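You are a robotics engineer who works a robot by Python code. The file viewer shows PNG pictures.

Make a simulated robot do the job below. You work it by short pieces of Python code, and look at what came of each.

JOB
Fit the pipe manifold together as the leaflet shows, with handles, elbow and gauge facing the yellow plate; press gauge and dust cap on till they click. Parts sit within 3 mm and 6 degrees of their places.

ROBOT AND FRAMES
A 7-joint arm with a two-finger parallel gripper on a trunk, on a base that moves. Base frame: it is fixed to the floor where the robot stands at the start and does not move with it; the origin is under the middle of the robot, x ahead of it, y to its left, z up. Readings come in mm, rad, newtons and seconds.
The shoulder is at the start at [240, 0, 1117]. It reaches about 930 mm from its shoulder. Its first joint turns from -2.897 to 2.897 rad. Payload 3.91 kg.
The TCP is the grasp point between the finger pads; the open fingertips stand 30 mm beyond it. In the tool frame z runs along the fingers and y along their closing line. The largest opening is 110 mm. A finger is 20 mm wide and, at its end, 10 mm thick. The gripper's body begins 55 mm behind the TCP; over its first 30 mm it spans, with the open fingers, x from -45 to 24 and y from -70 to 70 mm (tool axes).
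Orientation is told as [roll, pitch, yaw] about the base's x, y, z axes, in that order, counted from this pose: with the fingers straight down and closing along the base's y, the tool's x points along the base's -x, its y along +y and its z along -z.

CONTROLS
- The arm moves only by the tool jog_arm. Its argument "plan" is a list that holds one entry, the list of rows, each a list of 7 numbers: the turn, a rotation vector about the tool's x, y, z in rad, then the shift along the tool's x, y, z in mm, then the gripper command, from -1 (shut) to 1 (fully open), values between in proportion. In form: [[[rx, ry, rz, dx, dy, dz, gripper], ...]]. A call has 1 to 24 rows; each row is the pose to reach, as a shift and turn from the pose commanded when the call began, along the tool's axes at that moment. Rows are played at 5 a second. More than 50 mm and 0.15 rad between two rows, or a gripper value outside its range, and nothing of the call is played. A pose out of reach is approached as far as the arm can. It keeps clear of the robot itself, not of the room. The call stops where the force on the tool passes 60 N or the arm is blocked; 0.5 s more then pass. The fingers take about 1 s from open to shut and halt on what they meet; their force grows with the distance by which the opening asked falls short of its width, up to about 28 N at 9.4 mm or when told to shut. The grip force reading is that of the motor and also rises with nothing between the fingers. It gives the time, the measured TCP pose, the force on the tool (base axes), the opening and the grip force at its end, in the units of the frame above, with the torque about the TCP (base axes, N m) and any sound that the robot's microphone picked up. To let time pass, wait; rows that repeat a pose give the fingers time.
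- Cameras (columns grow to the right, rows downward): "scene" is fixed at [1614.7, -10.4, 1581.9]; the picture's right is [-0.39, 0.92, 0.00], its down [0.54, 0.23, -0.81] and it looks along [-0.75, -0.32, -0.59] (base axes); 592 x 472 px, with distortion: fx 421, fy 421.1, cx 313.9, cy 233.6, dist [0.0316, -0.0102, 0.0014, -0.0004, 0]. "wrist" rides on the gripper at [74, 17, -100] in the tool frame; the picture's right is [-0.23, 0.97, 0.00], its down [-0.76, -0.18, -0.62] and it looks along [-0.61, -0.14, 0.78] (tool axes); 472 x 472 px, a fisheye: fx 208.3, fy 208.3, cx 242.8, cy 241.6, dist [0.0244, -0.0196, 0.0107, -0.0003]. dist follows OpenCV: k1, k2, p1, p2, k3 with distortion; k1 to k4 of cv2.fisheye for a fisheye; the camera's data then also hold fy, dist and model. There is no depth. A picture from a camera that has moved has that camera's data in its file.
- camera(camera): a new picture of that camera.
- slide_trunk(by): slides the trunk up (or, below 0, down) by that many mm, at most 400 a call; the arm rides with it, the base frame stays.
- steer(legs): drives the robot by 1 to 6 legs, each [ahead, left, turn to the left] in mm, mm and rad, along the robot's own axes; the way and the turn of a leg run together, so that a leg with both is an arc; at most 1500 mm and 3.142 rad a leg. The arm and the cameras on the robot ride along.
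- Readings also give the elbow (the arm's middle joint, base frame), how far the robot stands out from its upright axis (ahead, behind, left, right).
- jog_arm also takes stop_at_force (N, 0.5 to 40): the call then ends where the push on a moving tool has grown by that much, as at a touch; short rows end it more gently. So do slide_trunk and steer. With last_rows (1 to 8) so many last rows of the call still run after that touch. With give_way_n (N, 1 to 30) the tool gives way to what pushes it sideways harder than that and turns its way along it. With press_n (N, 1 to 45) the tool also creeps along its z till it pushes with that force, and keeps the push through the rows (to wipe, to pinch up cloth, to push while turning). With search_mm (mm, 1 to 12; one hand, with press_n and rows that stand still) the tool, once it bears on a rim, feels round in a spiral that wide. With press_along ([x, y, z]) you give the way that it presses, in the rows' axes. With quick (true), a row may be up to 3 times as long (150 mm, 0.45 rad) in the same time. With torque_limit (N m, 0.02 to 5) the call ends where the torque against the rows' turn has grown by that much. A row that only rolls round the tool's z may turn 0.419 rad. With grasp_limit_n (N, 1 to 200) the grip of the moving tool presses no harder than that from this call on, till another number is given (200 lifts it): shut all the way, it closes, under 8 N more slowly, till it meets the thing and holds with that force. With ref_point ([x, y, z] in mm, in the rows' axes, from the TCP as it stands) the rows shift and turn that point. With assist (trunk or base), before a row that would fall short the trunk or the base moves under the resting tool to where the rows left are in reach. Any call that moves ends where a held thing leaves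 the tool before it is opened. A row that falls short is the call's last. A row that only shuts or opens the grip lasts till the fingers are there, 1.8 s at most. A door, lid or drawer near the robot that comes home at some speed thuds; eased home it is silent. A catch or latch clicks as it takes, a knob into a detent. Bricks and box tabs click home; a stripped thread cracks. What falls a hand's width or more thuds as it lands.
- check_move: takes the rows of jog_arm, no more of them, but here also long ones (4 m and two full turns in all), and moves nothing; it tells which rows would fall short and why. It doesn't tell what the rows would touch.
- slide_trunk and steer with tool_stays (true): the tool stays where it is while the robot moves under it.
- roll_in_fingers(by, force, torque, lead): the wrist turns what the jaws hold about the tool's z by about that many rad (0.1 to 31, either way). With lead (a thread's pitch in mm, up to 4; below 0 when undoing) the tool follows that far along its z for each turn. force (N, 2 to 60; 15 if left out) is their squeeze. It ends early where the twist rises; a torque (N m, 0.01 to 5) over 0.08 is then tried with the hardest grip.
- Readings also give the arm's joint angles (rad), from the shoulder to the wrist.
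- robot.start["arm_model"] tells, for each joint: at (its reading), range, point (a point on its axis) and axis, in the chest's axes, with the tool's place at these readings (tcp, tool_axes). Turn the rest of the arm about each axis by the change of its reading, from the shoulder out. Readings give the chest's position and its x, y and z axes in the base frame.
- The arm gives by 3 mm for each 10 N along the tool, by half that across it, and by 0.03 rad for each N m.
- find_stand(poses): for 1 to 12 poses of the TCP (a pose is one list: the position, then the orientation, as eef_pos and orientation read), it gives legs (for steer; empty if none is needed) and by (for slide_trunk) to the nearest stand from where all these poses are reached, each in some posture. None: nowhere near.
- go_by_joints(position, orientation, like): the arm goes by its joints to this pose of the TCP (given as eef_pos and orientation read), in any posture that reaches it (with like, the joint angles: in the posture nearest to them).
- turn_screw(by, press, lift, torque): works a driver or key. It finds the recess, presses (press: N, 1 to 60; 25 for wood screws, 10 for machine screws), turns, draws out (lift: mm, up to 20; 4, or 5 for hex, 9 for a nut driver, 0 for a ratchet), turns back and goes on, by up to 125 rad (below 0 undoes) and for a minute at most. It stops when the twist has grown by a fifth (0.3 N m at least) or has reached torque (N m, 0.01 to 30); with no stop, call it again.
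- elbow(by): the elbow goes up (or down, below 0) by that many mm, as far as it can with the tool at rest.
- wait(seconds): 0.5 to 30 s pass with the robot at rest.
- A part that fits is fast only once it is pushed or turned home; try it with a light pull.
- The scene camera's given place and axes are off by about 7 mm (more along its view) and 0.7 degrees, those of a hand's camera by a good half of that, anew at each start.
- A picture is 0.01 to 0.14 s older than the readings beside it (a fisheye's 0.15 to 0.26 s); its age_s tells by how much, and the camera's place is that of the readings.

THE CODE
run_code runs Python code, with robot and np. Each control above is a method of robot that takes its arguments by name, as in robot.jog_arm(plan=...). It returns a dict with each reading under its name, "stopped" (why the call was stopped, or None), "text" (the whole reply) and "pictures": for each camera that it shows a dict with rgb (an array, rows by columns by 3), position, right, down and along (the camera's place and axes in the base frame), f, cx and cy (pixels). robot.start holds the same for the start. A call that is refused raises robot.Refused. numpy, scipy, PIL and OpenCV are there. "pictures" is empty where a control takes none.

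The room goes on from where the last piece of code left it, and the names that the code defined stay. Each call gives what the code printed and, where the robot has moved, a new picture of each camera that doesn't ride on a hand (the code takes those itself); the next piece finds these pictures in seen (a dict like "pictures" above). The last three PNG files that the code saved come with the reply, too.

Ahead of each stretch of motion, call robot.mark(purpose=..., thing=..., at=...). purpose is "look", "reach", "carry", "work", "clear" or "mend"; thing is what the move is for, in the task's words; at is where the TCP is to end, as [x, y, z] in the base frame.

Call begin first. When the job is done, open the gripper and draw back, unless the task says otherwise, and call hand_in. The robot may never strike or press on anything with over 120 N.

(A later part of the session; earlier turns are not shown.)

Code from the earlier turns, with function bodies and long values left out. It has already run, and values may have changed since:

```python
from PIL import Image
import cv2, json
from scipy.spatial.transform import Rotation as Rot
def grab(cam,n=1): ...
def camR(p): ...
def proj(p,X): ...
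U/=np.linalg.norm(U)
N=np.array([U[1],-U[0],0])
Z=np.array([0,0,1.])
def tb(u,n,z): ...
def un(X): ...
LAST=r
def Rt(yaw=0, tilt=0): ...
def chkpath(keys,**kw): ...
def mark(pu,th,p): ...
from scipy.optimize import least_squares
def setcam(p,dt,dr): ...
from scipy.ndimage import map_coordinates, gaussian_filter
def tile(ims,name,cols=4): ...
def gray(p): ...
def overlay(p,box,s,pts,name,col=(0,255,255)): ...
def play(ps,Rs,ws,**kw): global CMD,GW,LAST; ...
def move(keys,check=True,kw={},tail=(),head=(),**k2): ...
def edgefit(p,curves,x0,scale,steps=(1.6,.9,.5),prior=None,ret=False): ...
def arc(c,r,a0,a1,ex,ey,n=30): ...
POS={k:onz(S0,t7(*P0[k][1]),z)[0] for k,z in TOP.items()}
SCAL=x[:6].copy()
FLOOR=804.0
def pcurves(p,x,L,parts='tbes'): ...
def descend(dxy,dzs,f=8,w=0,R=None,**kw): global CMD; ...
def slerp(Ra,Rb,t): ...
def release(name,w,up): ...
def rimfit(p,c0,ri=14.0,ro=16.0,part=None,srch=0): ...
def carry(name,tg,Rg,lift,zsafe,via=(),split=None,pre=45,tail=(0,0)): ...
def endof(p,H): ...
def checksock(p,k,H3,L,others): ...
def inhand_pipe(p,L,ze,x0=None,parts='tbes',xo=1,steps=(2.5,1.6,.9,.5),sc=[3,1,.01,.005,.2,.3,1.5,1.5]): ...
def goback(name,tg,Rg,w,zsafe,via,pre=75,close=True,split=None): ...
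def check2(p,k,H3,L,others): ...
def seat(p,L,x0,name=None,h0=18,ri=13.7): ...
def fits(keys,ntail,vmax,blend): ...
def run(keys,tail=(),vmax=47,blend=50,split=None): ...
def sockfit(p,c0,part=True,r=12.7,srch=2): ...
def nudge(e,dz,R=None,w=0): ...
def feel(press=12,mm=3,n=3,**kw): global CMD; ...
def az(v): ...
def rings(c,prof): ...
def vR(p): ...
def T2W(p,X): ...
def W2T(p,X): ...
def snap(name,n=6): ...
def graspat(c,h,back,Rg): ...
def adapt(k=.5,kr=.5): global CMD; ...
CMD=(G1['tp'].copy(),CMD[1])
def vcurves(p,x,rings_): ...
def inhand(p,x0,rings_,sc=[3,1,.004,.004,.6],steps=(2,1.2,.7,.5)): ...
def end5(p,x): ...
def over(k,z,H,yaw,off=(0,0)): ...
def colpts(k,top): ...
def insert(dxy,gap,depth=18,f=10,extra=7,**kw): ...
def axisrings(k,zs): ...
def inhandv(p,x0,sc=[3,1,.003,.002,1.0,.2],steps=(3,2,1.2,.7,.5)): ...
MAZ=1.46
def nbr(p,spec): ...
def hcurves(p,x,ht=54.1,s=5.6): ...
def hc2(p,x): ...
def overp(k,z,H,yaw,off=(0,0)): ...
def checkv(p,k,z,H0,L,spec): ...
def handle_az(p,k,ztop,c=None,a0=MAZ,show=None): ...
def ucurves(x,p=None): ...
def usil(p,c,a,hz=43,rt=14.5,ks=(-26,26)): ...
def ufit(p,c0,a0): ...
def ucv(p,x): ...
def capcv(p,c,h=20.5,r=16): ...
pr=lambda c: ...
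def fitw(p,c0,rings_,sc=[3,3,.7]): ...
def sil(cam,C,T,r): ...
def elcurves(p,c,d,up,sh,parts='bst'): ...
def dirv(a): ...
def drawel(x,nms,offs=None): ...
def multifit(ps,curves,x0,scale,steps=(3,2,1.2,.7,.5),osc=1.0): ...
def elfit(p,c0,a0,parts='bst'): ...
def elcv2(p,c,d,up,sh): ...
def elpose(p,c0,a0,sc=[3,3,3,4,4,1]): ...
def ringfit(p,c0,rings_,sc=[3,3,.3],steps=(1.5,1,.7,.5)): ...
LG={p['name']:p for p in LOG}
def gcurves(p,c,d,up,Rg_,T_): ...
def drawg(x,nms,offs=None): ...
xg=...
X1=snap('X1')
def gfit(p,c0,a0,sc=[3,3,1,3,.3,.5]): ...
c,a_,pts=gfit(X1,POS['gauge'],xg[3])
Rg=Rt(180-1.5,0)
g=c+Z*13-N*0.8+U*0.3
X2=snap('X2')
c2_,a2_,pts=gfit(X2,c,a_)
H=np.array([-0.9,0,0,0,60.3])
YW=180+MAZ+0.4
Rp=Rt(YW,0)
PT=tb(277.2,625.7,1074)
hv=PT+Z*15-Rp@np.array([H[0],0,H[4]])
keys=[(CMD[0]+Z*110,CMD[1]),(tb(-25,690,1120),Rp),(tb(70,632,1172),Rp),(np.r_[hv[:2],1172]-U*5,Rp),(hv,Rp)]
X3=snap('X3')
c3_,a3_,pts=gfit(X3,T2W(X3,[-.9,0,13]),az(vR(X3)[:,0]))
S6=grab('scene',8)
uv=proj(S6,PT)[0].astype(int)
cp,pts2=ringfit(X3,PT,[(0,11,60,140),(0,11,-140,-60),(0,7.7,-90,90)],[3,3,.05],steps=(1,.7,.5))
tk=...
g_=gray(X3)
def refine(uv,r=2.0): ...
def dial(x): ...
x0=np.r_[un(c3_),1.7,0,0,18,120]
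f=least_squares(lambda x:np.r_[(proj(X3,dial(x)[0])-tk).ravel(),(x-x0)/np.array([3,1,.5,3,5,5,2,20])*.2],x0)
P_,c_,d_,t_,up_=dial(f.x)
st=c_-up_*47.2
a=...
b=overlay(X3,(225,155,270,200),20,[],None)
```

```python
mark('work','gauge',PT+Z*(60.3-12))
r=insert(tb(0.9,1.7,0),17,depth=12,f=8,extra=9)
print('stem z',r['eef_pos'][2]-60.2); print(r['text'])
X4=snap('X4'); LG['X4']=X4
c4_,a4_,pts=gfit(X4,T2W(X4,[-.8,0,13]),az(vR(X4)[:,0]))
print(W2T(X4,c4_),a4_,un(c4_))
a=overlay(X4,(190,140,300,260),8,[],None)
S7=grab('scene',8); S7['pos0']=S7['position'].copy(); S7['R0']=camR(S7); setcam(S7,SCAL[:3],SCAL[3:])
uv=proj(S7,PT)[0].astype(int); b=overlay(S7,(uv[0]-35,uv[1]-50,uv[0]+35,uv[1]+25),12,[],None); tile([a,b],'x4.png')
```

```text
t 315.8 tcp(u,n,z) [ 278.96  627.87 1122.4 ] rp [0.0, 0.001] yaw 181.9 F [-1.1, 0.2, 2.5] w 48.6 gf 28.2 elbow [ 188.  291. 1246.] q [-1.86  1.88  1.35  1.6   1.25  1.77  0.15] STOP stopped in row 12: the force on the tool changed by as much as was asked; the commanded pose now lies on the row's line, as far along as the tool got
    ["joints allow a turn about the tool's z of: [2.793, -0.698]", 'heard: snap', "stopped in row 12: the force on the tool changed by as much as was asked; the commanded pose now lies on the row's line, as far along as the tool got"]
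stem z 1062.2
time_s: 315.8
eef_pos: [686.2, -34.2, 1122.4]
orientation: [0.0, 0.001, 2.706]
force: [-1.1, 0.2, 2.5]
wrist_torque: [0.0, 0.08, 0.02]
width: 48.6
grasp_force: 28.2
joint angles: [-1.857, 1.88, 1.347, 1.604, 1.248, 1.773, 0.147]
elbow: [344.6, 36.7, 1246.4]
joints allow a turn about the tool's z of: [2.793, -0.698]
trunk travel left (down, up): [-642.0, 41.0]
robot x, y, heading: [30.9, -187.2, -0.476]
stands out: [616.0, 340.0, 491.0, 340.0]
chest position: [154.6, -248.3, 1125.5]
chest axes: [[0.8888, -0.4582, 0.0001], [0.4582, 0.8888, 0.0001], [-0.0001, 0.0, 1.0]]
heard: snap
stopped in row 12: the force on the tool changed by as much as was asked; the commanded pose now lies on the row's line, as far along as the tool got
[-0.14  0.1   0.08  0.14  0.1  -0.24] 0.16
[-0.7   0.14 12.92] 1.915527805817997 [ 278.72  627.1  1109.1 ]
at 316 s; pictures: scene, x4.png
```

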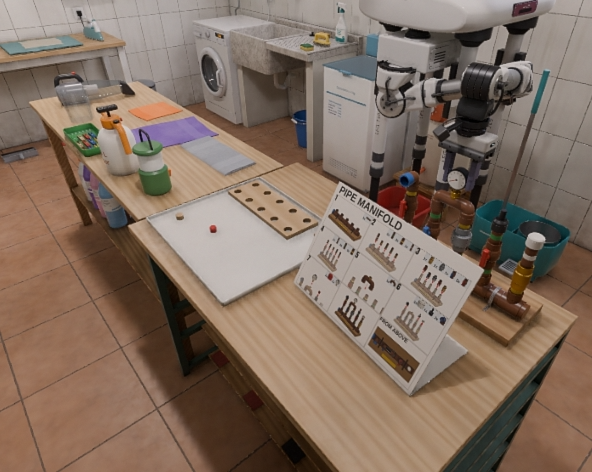

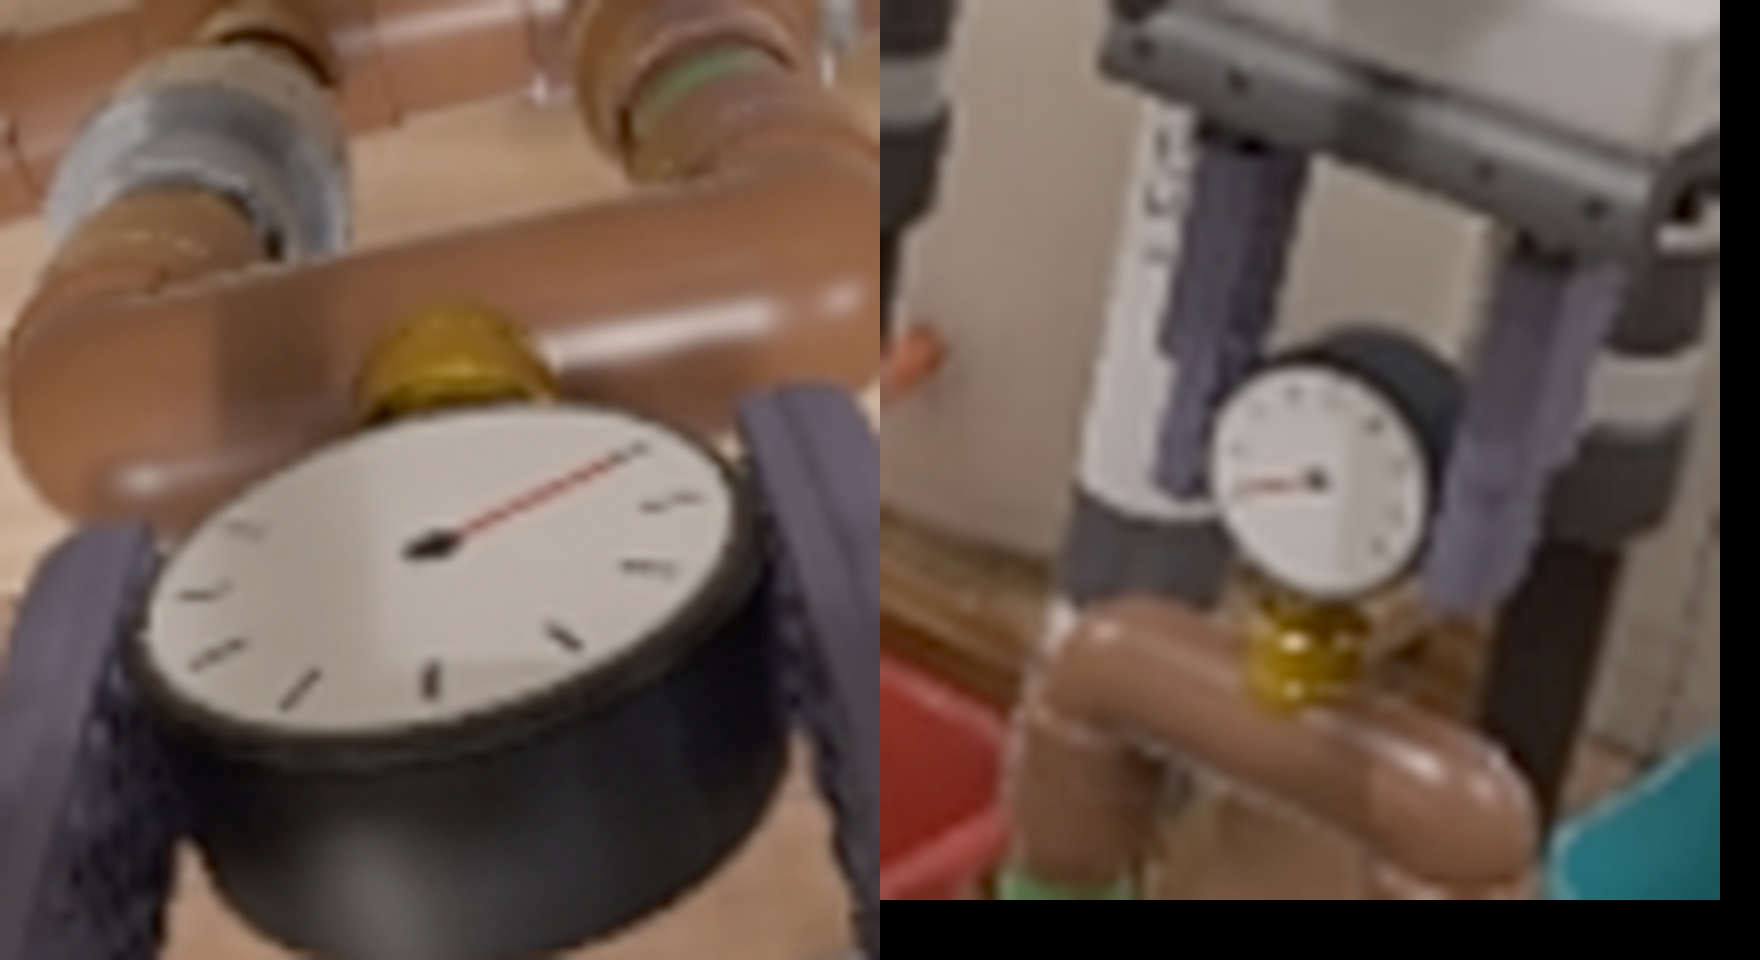

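```python
mark('work','gauge',CMD[0]+Z*4)
Pseat=CMD
r=play([CMD[0]+Z*d for d in (1,2.2,3.4,4.5,4.5)],[CMD[1]]*5,[0]*5,stop_at_force=4)
X5=snap('X5'); LG['X5']=X5
a=overlay(X4,(150,120,340,260),5,[],None); b=overlay(X5,(150,120,340,260),5,[],None)
d=np.clip(128+2*(X5['rgb'].astype(int)-X4['rgb']),0,255).astype(np.uint8)
tile([a,b,np.array(Image.fromarray(d).crop((150,120,340,260)).resize((950,700),Image.LANCZOS))],'x5.png',2)
```

```text
err [ 0.77  1.21 -1.6 ] [-0.49 -1.76 -0.21]
t 317.0 tcp(u,n,z) [ 278.92  628.9  1125.3 ] rp [0.0, 0.003] yaw 181.8 F [-0.6, -0.3, -1.6] w 48.6 gf 27.9 elbow [ 185.  289. 1246.] q [-1.86  1.88  1.34  1.6   1.25  1.78  0.15]  
    ["joints allow a turn about the tool's z of: [2.793, -0.698]"]
at 317 s; pictures: scene, x5.png
```

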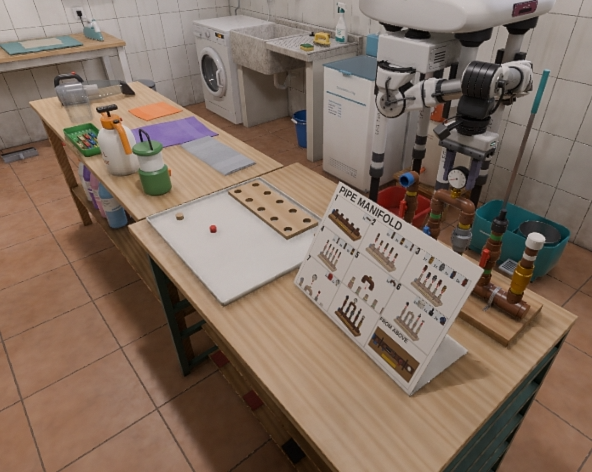

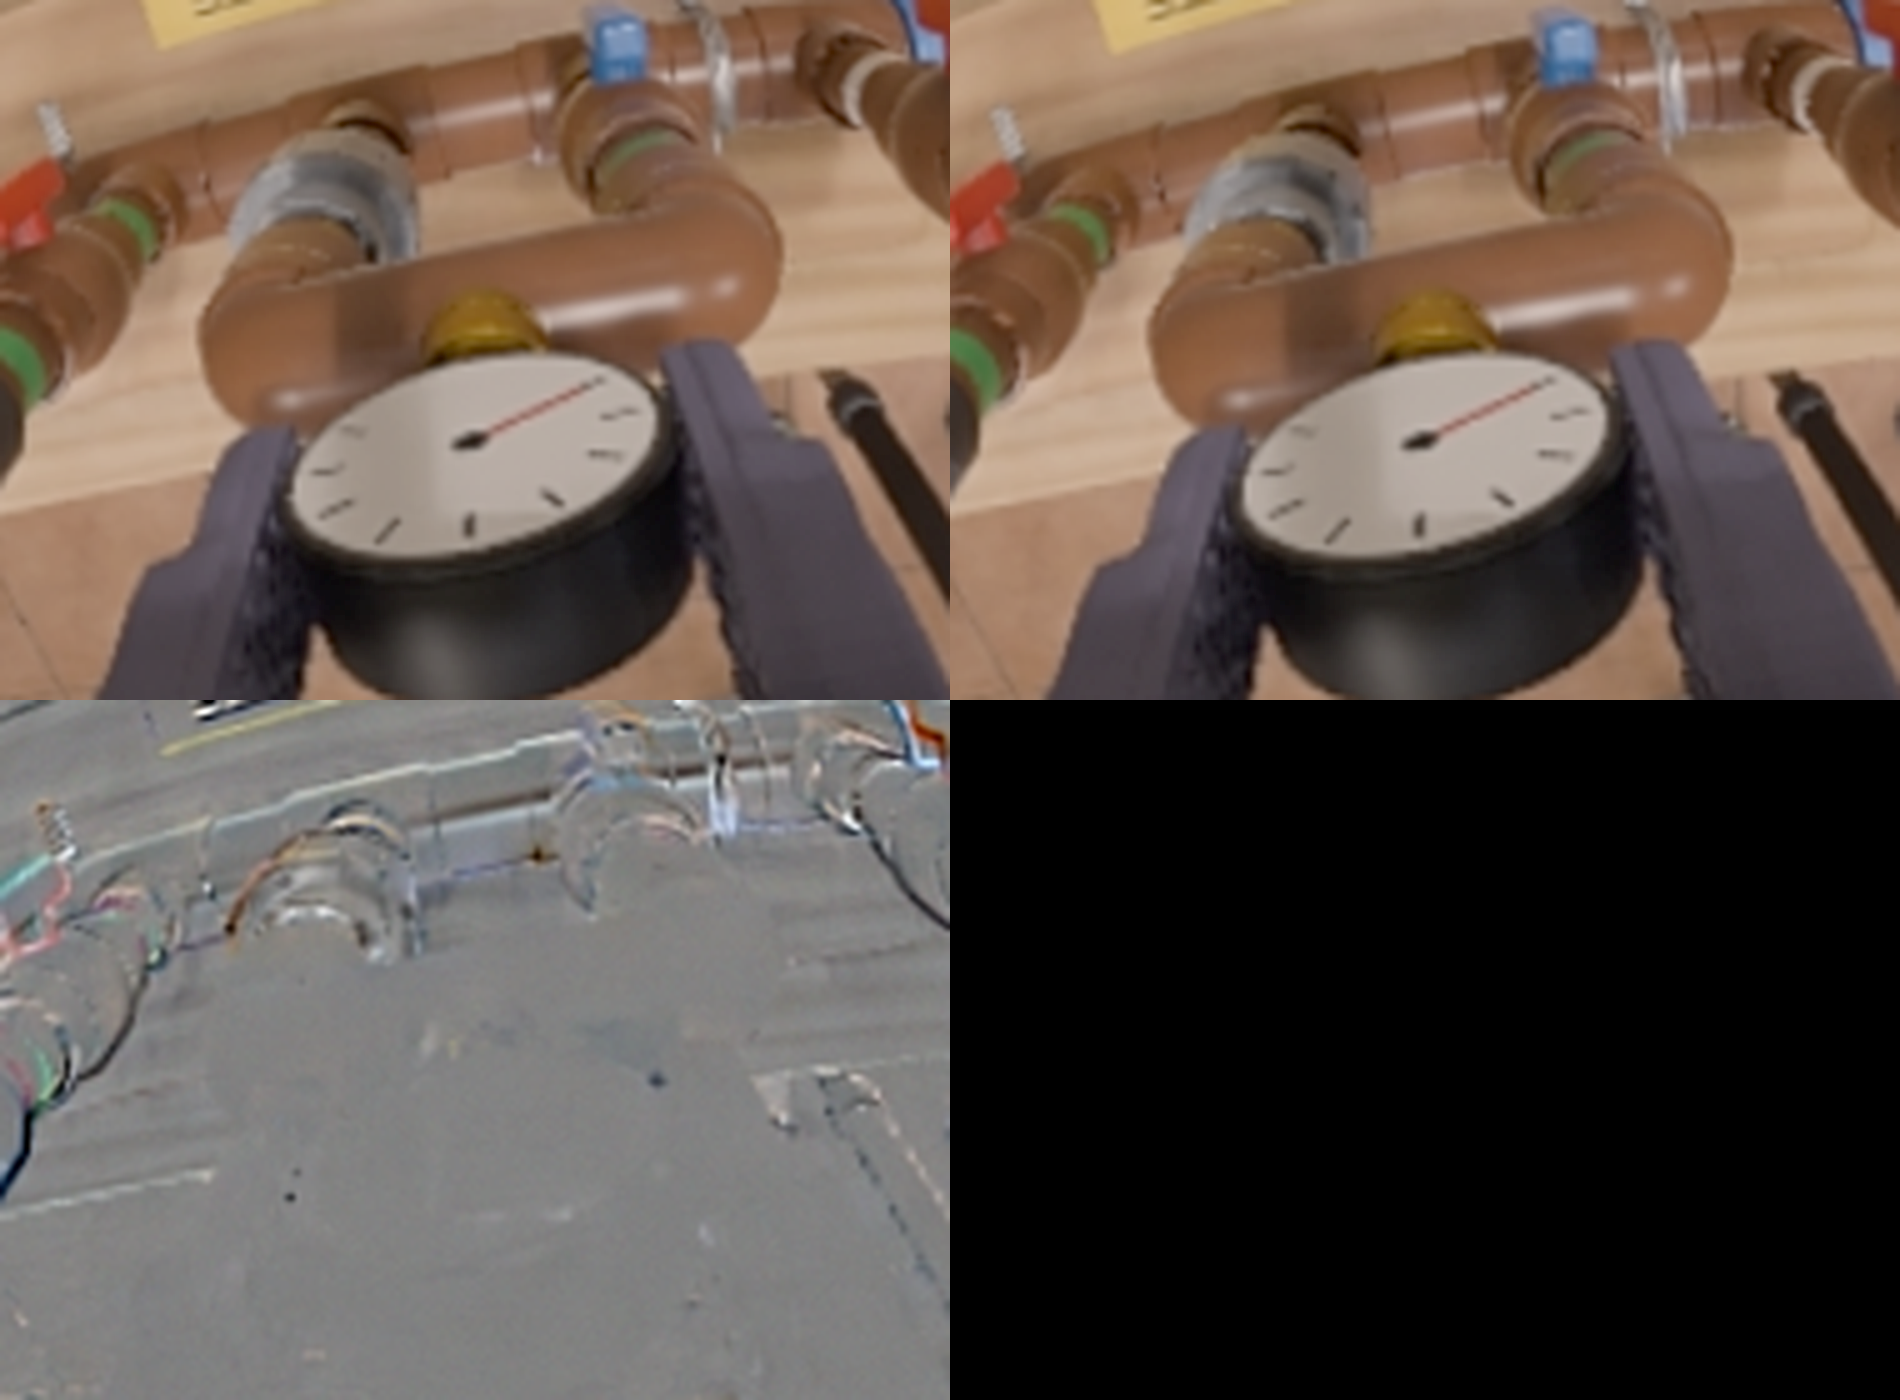

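```python
mark('work','gauge',Pseat[0])
r=descend(tb(-.5,-.7,0),[1.5,3,4.5,6,7.5,9,10.5,12],f=8)
X6=snap('X6'); LG['X6']=X6
cd=tb(-306.8,985.5,811)
ims=[];names=[]
for nm,p in LG.items():
    uv=proj(p,cd)[0]; d=np.linalg.norm(p['position']-cd); hw=int(208*22/d)+3
    if d<270 and np.hypot(uv[0]-242,uv[1]-241)<215 and (cd-p['position'])@p['along']>0:
        box=(int(uv[0])-hw,int(uv[1])-hw,int(uv[0])+hw,int(uv[1])+hw)
        a=overlay(p,box,320/(2*hw),[],None).copy(); cv2.putText(a,nm,(5,20),0,.7,(0,255,255),2); ims.append(a); names.append((nm,un(p['position']).round().tolist(),int(d)))
print(names)
tile(ims,'a.png',6)
```

```text
t 318.8 tcp(u,n,z) [ 277.66  627.07 1121.9 ] rp [0.0, 0.003] yaw 181.8 F [0.5, 0.2, 0.9] w 48.6 gf 28.5 elbow [ 184.  288. 1246.] q [-1.86  1.88  1.35  1.61  1.25  1.77  0.14] STOP stopped in row 6: the force on the tool changed by as much as was asked; the commanded pose now lies on the row's line, as far along as the tool got
    ["joints allow a turn about the tool's z of: [2.793, -0.698]", "stopped in row 6: the force on the tool changed by as much as was asked; the commanded pose now lies on the row's line, as far along as the tool got"]
[('C1', [-249.0, 945.0, 1003.0], 204), ('F1', [-504.0, 1004.0, 950.0], 242), ('G1', [-339.0, 1093.0, 1028.0], 244), ('G2', [-338.0, 1098.0, 970.0], 197), ('H1', [-234.0, 1102.0, 1026.0], 255), ('H2', [-229.0, 1103.0, 981.0], 220), ('J2', [-492.0, 927.0, 980.0], 257), ('N1', [-456.0, 1041.0, 1018.0], 260), ('N2', [-457.0, 1041.0, 964.0], 221), ('P2', [-197.0, 1136.0, 972.0], 246), ('Q1', [-377.0, 978.0, 1024.0], 223), ('Q2', [-375.0, 976.0, 964.0], 167), ('R1', [-278.0, 966.0, 995.0], 187), ('R2', [-274.0, 964.0, 951.0], 145), ('V1', [-455.0, 1068.0, 1001.0], 254), ('V2', [-456.0, 1075.0, 948.0], 221)]
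at 319 s; pictures: scene, a.png
```

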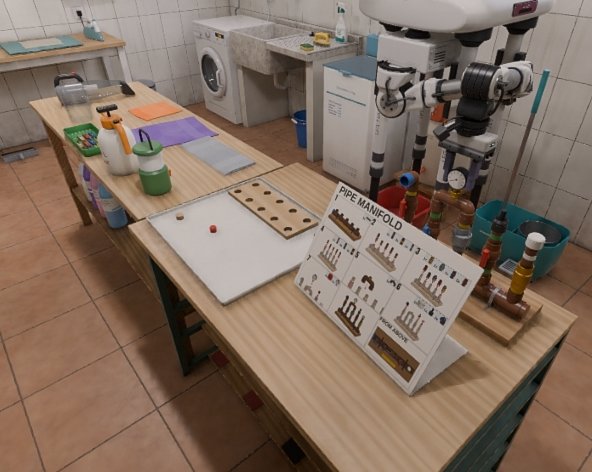

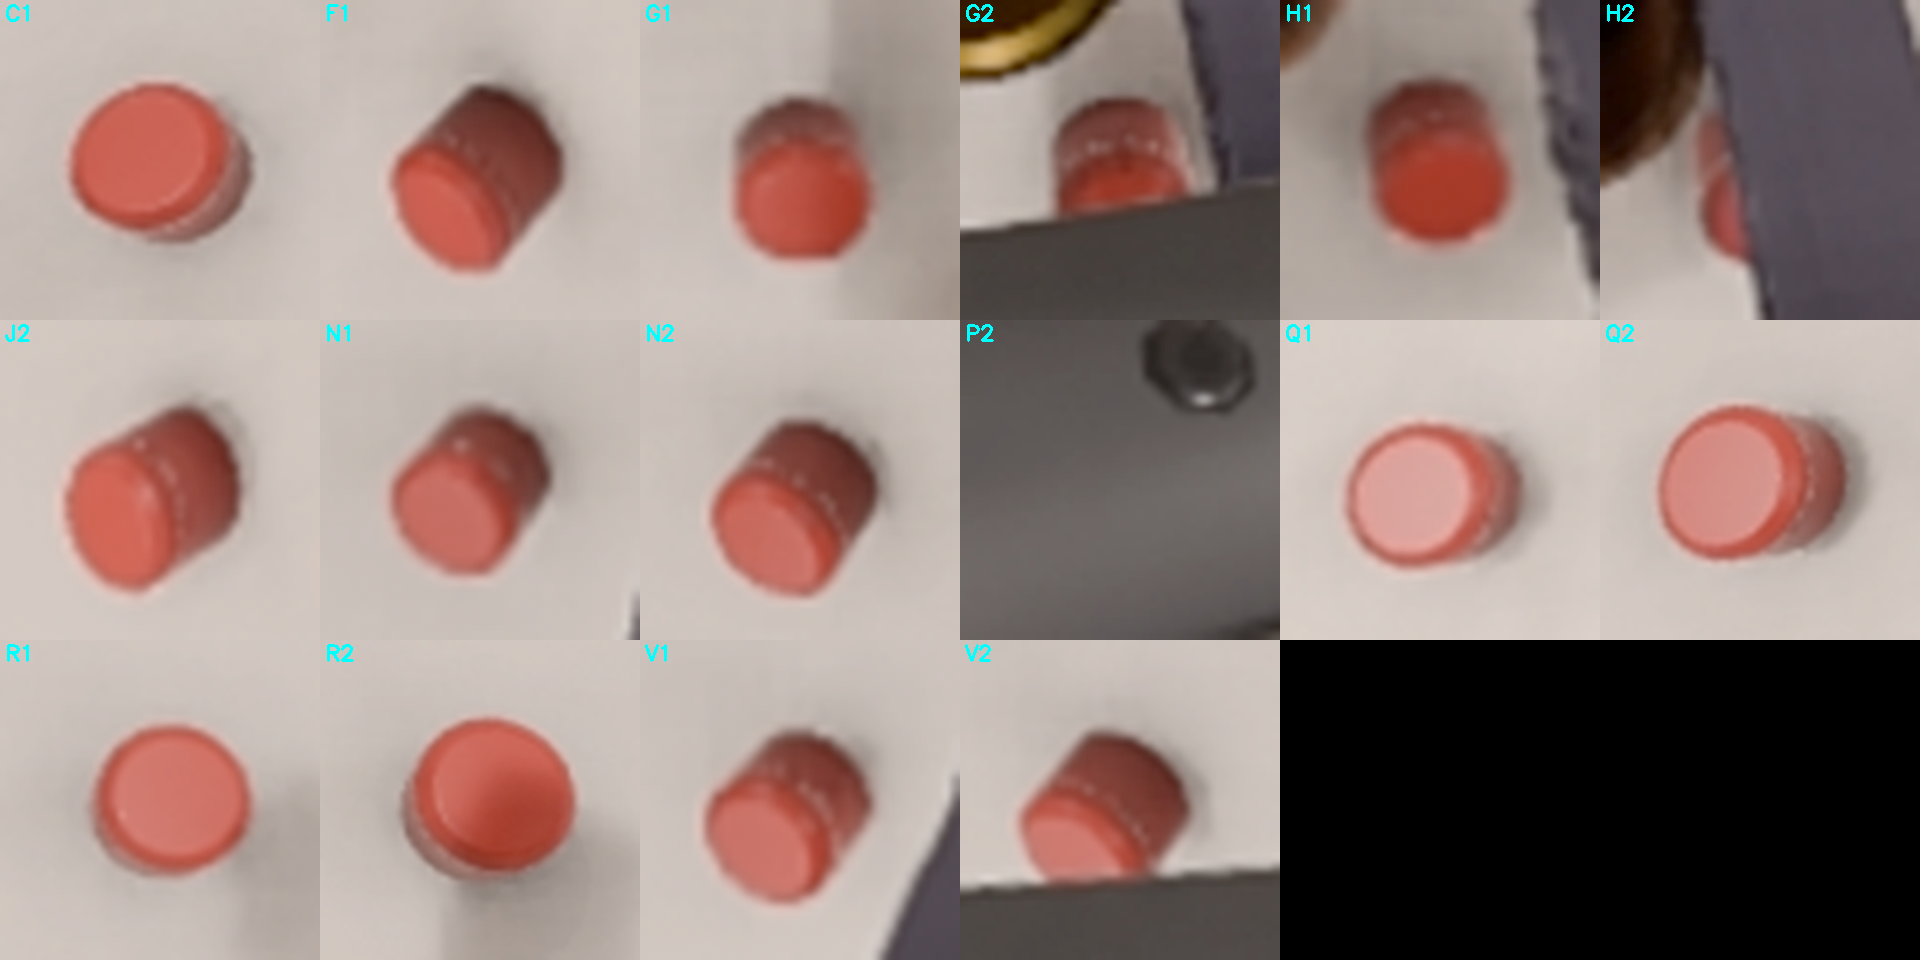

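```python
def dcurves(p,c,up,r,h,ch=1.5):
    cam=p['position']; v=cam-c; e1=v-(v@up)*up; e1/=np.linalg.norm(e1); e2=np.cross(up,e1)
    out=sil(cam,c+up*np.linspace(2,h-ch-1,6)[:,None],np.tile(up,(6,1)),r)
    out+=[arc(c,r,-70,70,e1,e2,20)]
    el=np.arctan2(v@up,v@e1)
    out+=[arc(c+up*(h-ch),r,110,250,e1,e2,20)] if el>np.radians(47) else [arc(c+up*h,r-ch,125,235,e1,e2,20)]
    return out
nms=['C1','F1','G1','H1','J2','N1','N2','Q1','Q2','R1','R2','V1']
xd,offs,q=multifit([LG[n_] for n_ in nms],lambda x,p:dcurves(p,tb(x[0],x[1],x[4]),Z,x[2],x[3]),np.array([-306.8,985.5,9.8,16,FLOOR]),[3,3,1,3,2],steps=(2,1.5,1,.7,.5),osc=1.5)
print(xd.round(2),offs.round(1),q)
ims=[]
for i,nm in enumerate(nms):
    p=LG[nm]; uv=proj(p,cd)[0]; d=np.linalg.norm(p['position']-cd); hw=int(208*22/d)+3
    box=(int(uv[0])-hw,int(uv[1])-hw,int(uv[0])+hw,int(uv[1])+hw)
    ims.append(overlay(p,box,320/(2*hw),np.concatenate(dcurves(p,tb(xd[0],xd[1],xd[4]),Z,xd[2],xd[3]))+offs[i],None))
tile(ims,'a.png',6)
```

```text
[-305.73  985.39   10.05   17.2   806.04] [[-0.1  0.3  0.6]
 [ 0.1 -0.1 -0.9]
 [ 0.   0.  -1.2]
 [ 0.8  0.3 -2.7]
 [ 0.2 -0.2 -0.3]
 [ 1.4  0.3 -0.8]
 [-0.2  0.8  0.4]
 [-1.4 -0.4  1.5]
 [-0.9 -1.4  1.7]
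 [-0.1 -0.5  1.2]
 [-0.6  0.4  1.6]
 [ 0.7  0.9 -0.1]] 0.09957750805426752
at 319 s; pictures: a.png
```

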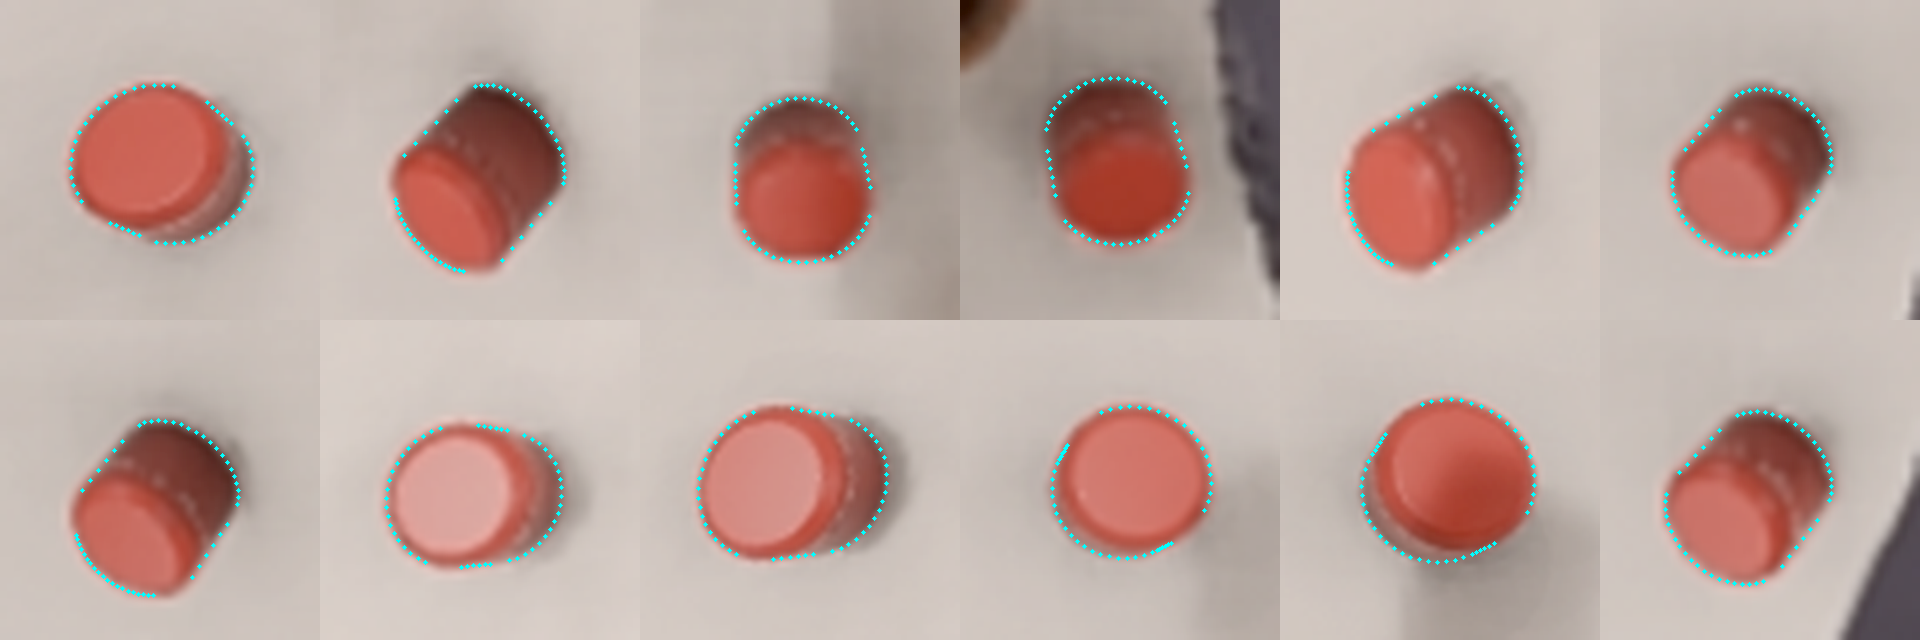

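```python
POS['dust']=tb(xd[0],xd[1],805.3)
release('gauge',68,60); adapt(.5,.3)
TILT=0; Rg=Rt(180,0)
g=POS['dust']+Z*34
mark('reach','dust cap',g)
hv=g+Z*32
keys=[(CMD[0]+Z*75,CMD[1],68),(tb(20,715,1125),Rg,55),(hv+Z*70+U*12-N*10,Rg,42),(hv,Rg,42)]
print(chkpath(keys+[(g,Rg)]))
r=run(keys,tail=[42,42],blend=36); adapt(.3,.3)
Y1=snap('Y1'); LG['Y1']=Y1
def dfit(p,c0,sc=[3,3,.7]):
    cv=lambda x:dcurves(p,c0+tb(*x[:3]),Z,10.05,17.2)
    x,q=edgefit(p,cv,np.zeros(3),sc,steps=(2,1.2,.7,.5)); print(x.round(2),round(q,2)); return c0+tb(*x[:3]),np.concatenate(cv(x))
c,pts=dfit(Y1,POS['dust']); print(un(c),W2T(Y1,c))
overlay(Y1,(185,120,305,240),7,pts,'y1.png');
```

```text
err [ 0.78  1.15 -1.3 ] [ 0.36  0.05 -0.21]
t 319.5 tcp(u,n,z) [ 278.42  628.14 1120.6 ] rp [0.0, 0.001] yaw 181.8 F [-0.7, 0.0, -0.2] w 67.7 gf 0.2 elbow [ 183.  292. 1245.] q [-1.86  1.88  1.35  1.61  1.25  1.77  0.15]  
    ['mean force: [0.07, 0.17, 0.83]', "joints allow a turn about the tool's z of: [2.793, -0.698]"]
(23, 'every row is in reach')
  err [ 2.68  0.89 -0.2 ] [ 4.02 -0.91  1.3 ]
t 324.4 tcp(u,n,z) [-303.05  986.28  871.1 ] rp [-0.004, -0.001] yaw 180.1 F [-0.2, 0.2, -0.2] w 41.5 gf 0.0 elbow [ -83.  706. 1136.] q [-0.3   1.61  1.79  1.07  1.43  1.4  -0.76]  
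    ['mean force: [-0.11, -0.37, 0.08]', "joints allow a turn about the tool's z of: [3.665, -2.269]"]
[-0.53 -0.25 -0.3 ] 0.13
[-306.26  985.14  805.  ] [-0.53  3.37 66.5 ]
at 324 s; pictures: scene, y1.png
```

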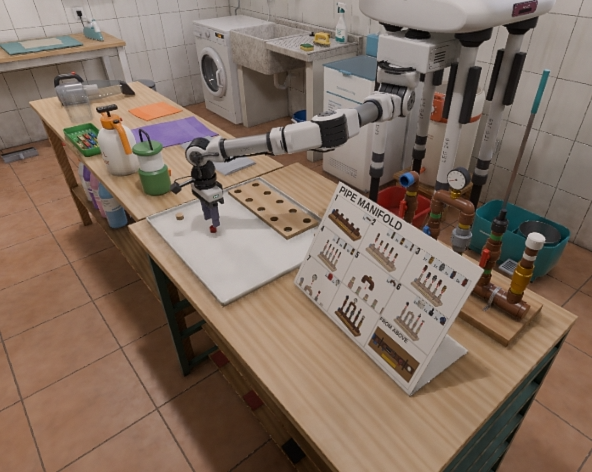

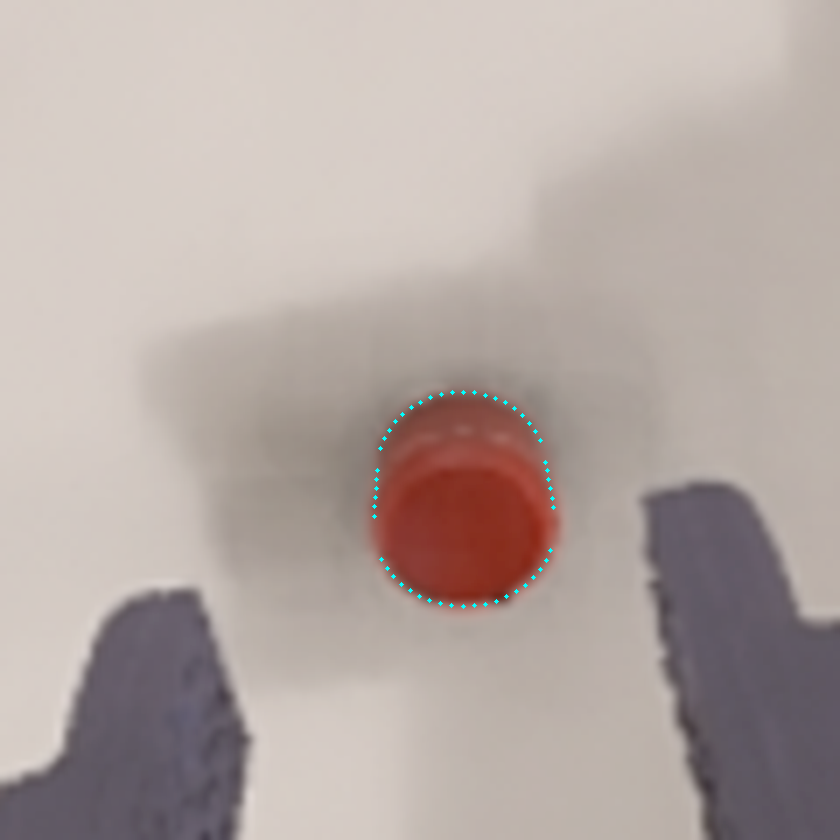

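```python
g=np.r_[c[:2],839.8]+U*0.4
mark('reach','dust cap',g)
r=move([(g,Rg,34)],vmax=12,tail=[34,0]); adapt(.3,.3)
Y2=snap('Y2'); LG['Y2']=Y2
c2_,pts=dfit(Y2,c); print(un(c2_),W2T(Y2,c2_))
a=overlay(Y2,(205,160,290,245),10,pts,None); b=overlay(Y2,(205,160,290,245),10,[],None); tile([a,b],'y2.png')
```

```text
err [ 0.07  0.17 -1.2 ] [ 4.47 -0.02  1.3 ]
t 326.2 tcp(u,n,z) [-305.78  985.31  838.6 ] rp [-0.004, -0.002] yaw 180.1 F [-0.3, 0.1, 0.5] w 19.6 gf 28.4 elbow [ -87.  707. 1112.] q [-0.28  1.57  1.82  1.04  1.45  1.36 -0.76]  
    ['mean force: [0.03, 0.29, 0.07]', "joints allow a turn about the tool's z of: [3.665, -2.269]"]
[0.03 0.02 0.41] 0.11
[-306.22  985.16  805.41] [-0.46  0.55 33.6 ]
at 326 s; pictures: scene, y2.png
```

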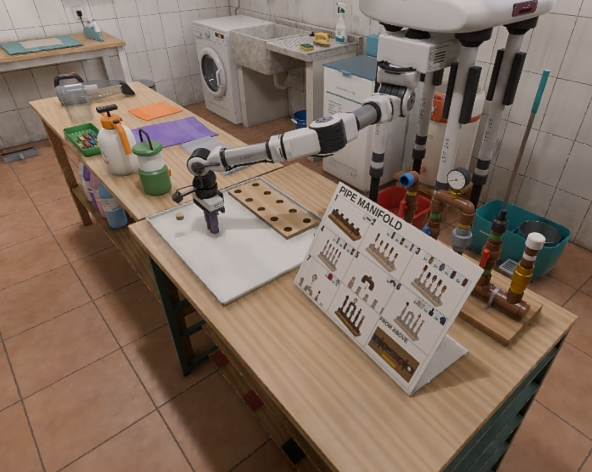

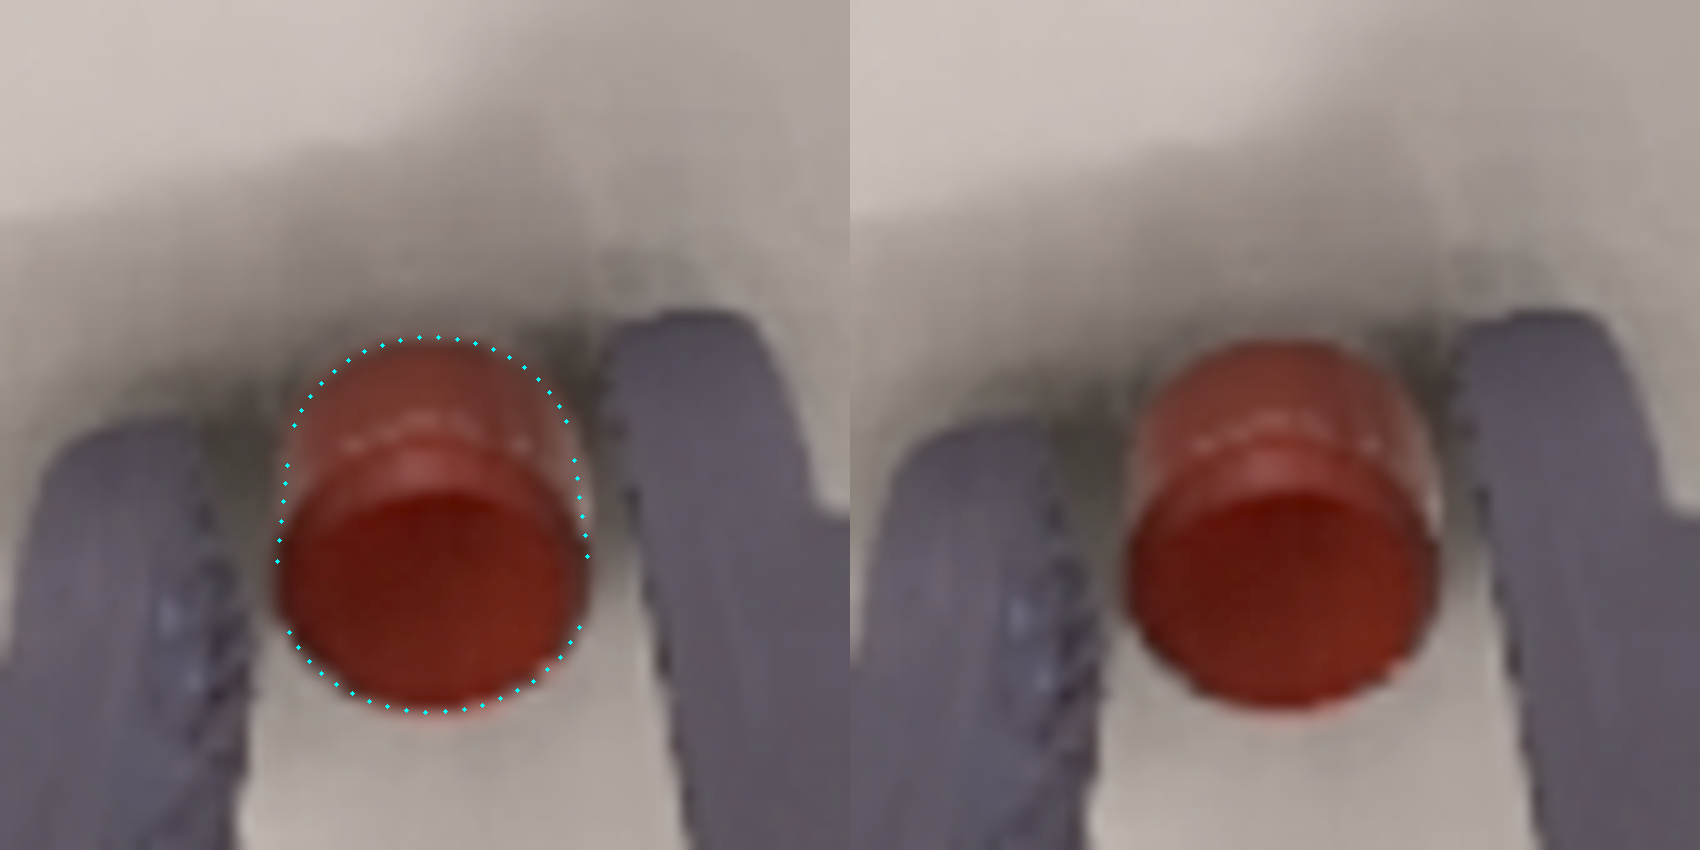

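```python
def ncurves(p,c,hh,rs=6.4):
    cam=p['position']; v=cam-c; a0=np.degrees(np.arctan2(v@U,v@N))
    out=sil(cam,c+Z*np.linspace(2,18,8)[:,None],np.tile(Z,(8,1)),16)
    out+=[arc(c,16,a0-60,a0+60,N,U,20)]
    out+=sil(cam,c+Z*np.linspace(hh-9,hh-2,6)[:,None],np.tile(Z,(6,1)),rs)
    out+=[arc(c+Z*hh,rs-1,a0+120,a0+240,N,U,12)]
    return out
ps=[X3,X4,X5,X6]
xn,offs,q=multifit(ps,lambda x,p:ncurves(p,tb(*x[:3]),x[3],x[4]),np.array([398,623,1026.8,50.5,6.4]),[3,3,2,2,.5],steps=(2,1.5,1,.7,.5),osc=1)
print(xn.round(2),offs.round(1),q)
ims=[]
for i,p in enumerate(ps):
    uv=proj(p,tb(398,623,1050))[0]; hw=32
    box=(int(uv[0])-hw,int(uv[1])-hw,int(uv[0])+hw,int(uv[1])+hw)
    ims.append(overlay(p,box,480/(2*hw),np.concatenate(ncurves(p,tb(*xn[:3]),xn[3],xn[4]))+offs[i],None))
tile(ims,'a.png',4)
```

```text
[ 397.02  623.54 1026.69   52.39    6.35] [[ 0.2 -0.6 -0.1]
 [ 0.1 -0.1  0.2]
 [-0.7  1.4  0.7]
 [ 0.3 -0.8 -0.8]] 0.15783702598031646
at 326 s; pictures: a.png
```

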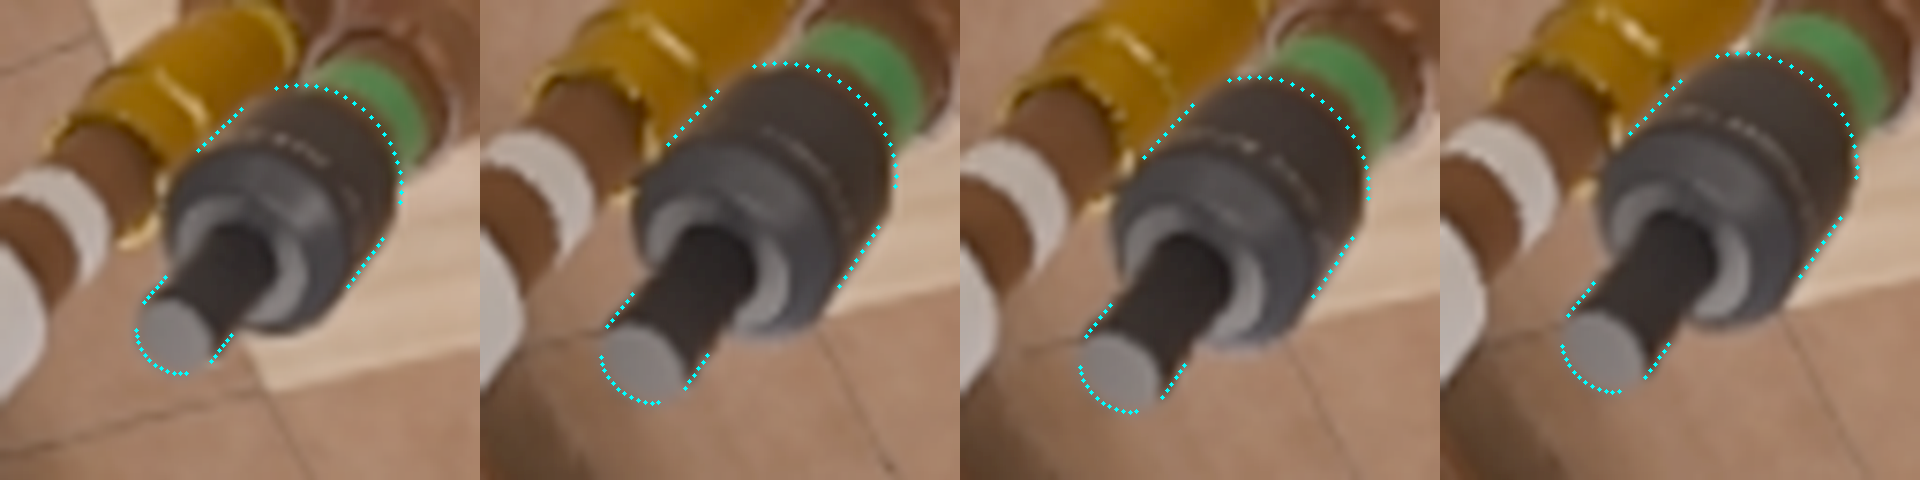

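```python
H=np.array([-0.5,0,0,0,33.6]); Rp=Rt(180,0)
NT=tb(397.4,623.3,1078.6)
hv=NT+Z*20-Rp@np.array([H[0],0,H[4]])
mark('carry','dust cap',hv-Z*33)
keys=[(CMD[0]+Z*70,CMD[1]),(tb(-80,770,1085),Rp),(tb(170,680,1185),Rp),(np.r_[hv[:2],1190]-U*6+N*2,Rp),(hv,Rp)]
r=run(keys,tail=[0,0],split=2,blend=45)
adapt(.3,.3)
Y3=snap('Y3'); LG['Y3']=Y3
c3_,pts=dfit(Y3,end5(Y3,H),[3,1,.5]); print(un(c3_),W2T(Y3,c3_))
a=overlay(Y3,(205,150,290,245),10,np.concatenate([pts,arc(NT,5.4,0,360,U,N,20),arc(NT-Z*52,16,-90,90,N,U,20)]),None); b=overlay(Y3,(205,150,290,245),10,[],None); b=(255*(b/255)**.7).astype(np.uint8); tile([a,b],'y3.png')
overlay(Y3,(60,60,460,330),4,[],'y3b.png');
```

```text
err [-0.93  0.49 -1.3 ] [-0.88  2.69 -0.69]
t 331.1 tcp(u,n,z) [ 396.47  624.29 1130.9 ] rp [0.002, -0.002] yaw 180.0 F [-1.2, 0.1, -0.7] w 19.6 gf 28.0 elbow [ 194.  347. 1230.] q [-1.69  1.84  1.39  1.1   1.4   1.86  0.53]  
    ['mean force: [-0.06, -0.35, -0.13]', "joints allow a turn about the tool's z of: [2.443, -3.491]"]
[0.07 0.13 0.22] 0.14
[ 397.38  624.39 1097.53] [-0.37 -0.07 33.38]
at 331 s; pictures: scene, y3.png, y3b.png
```

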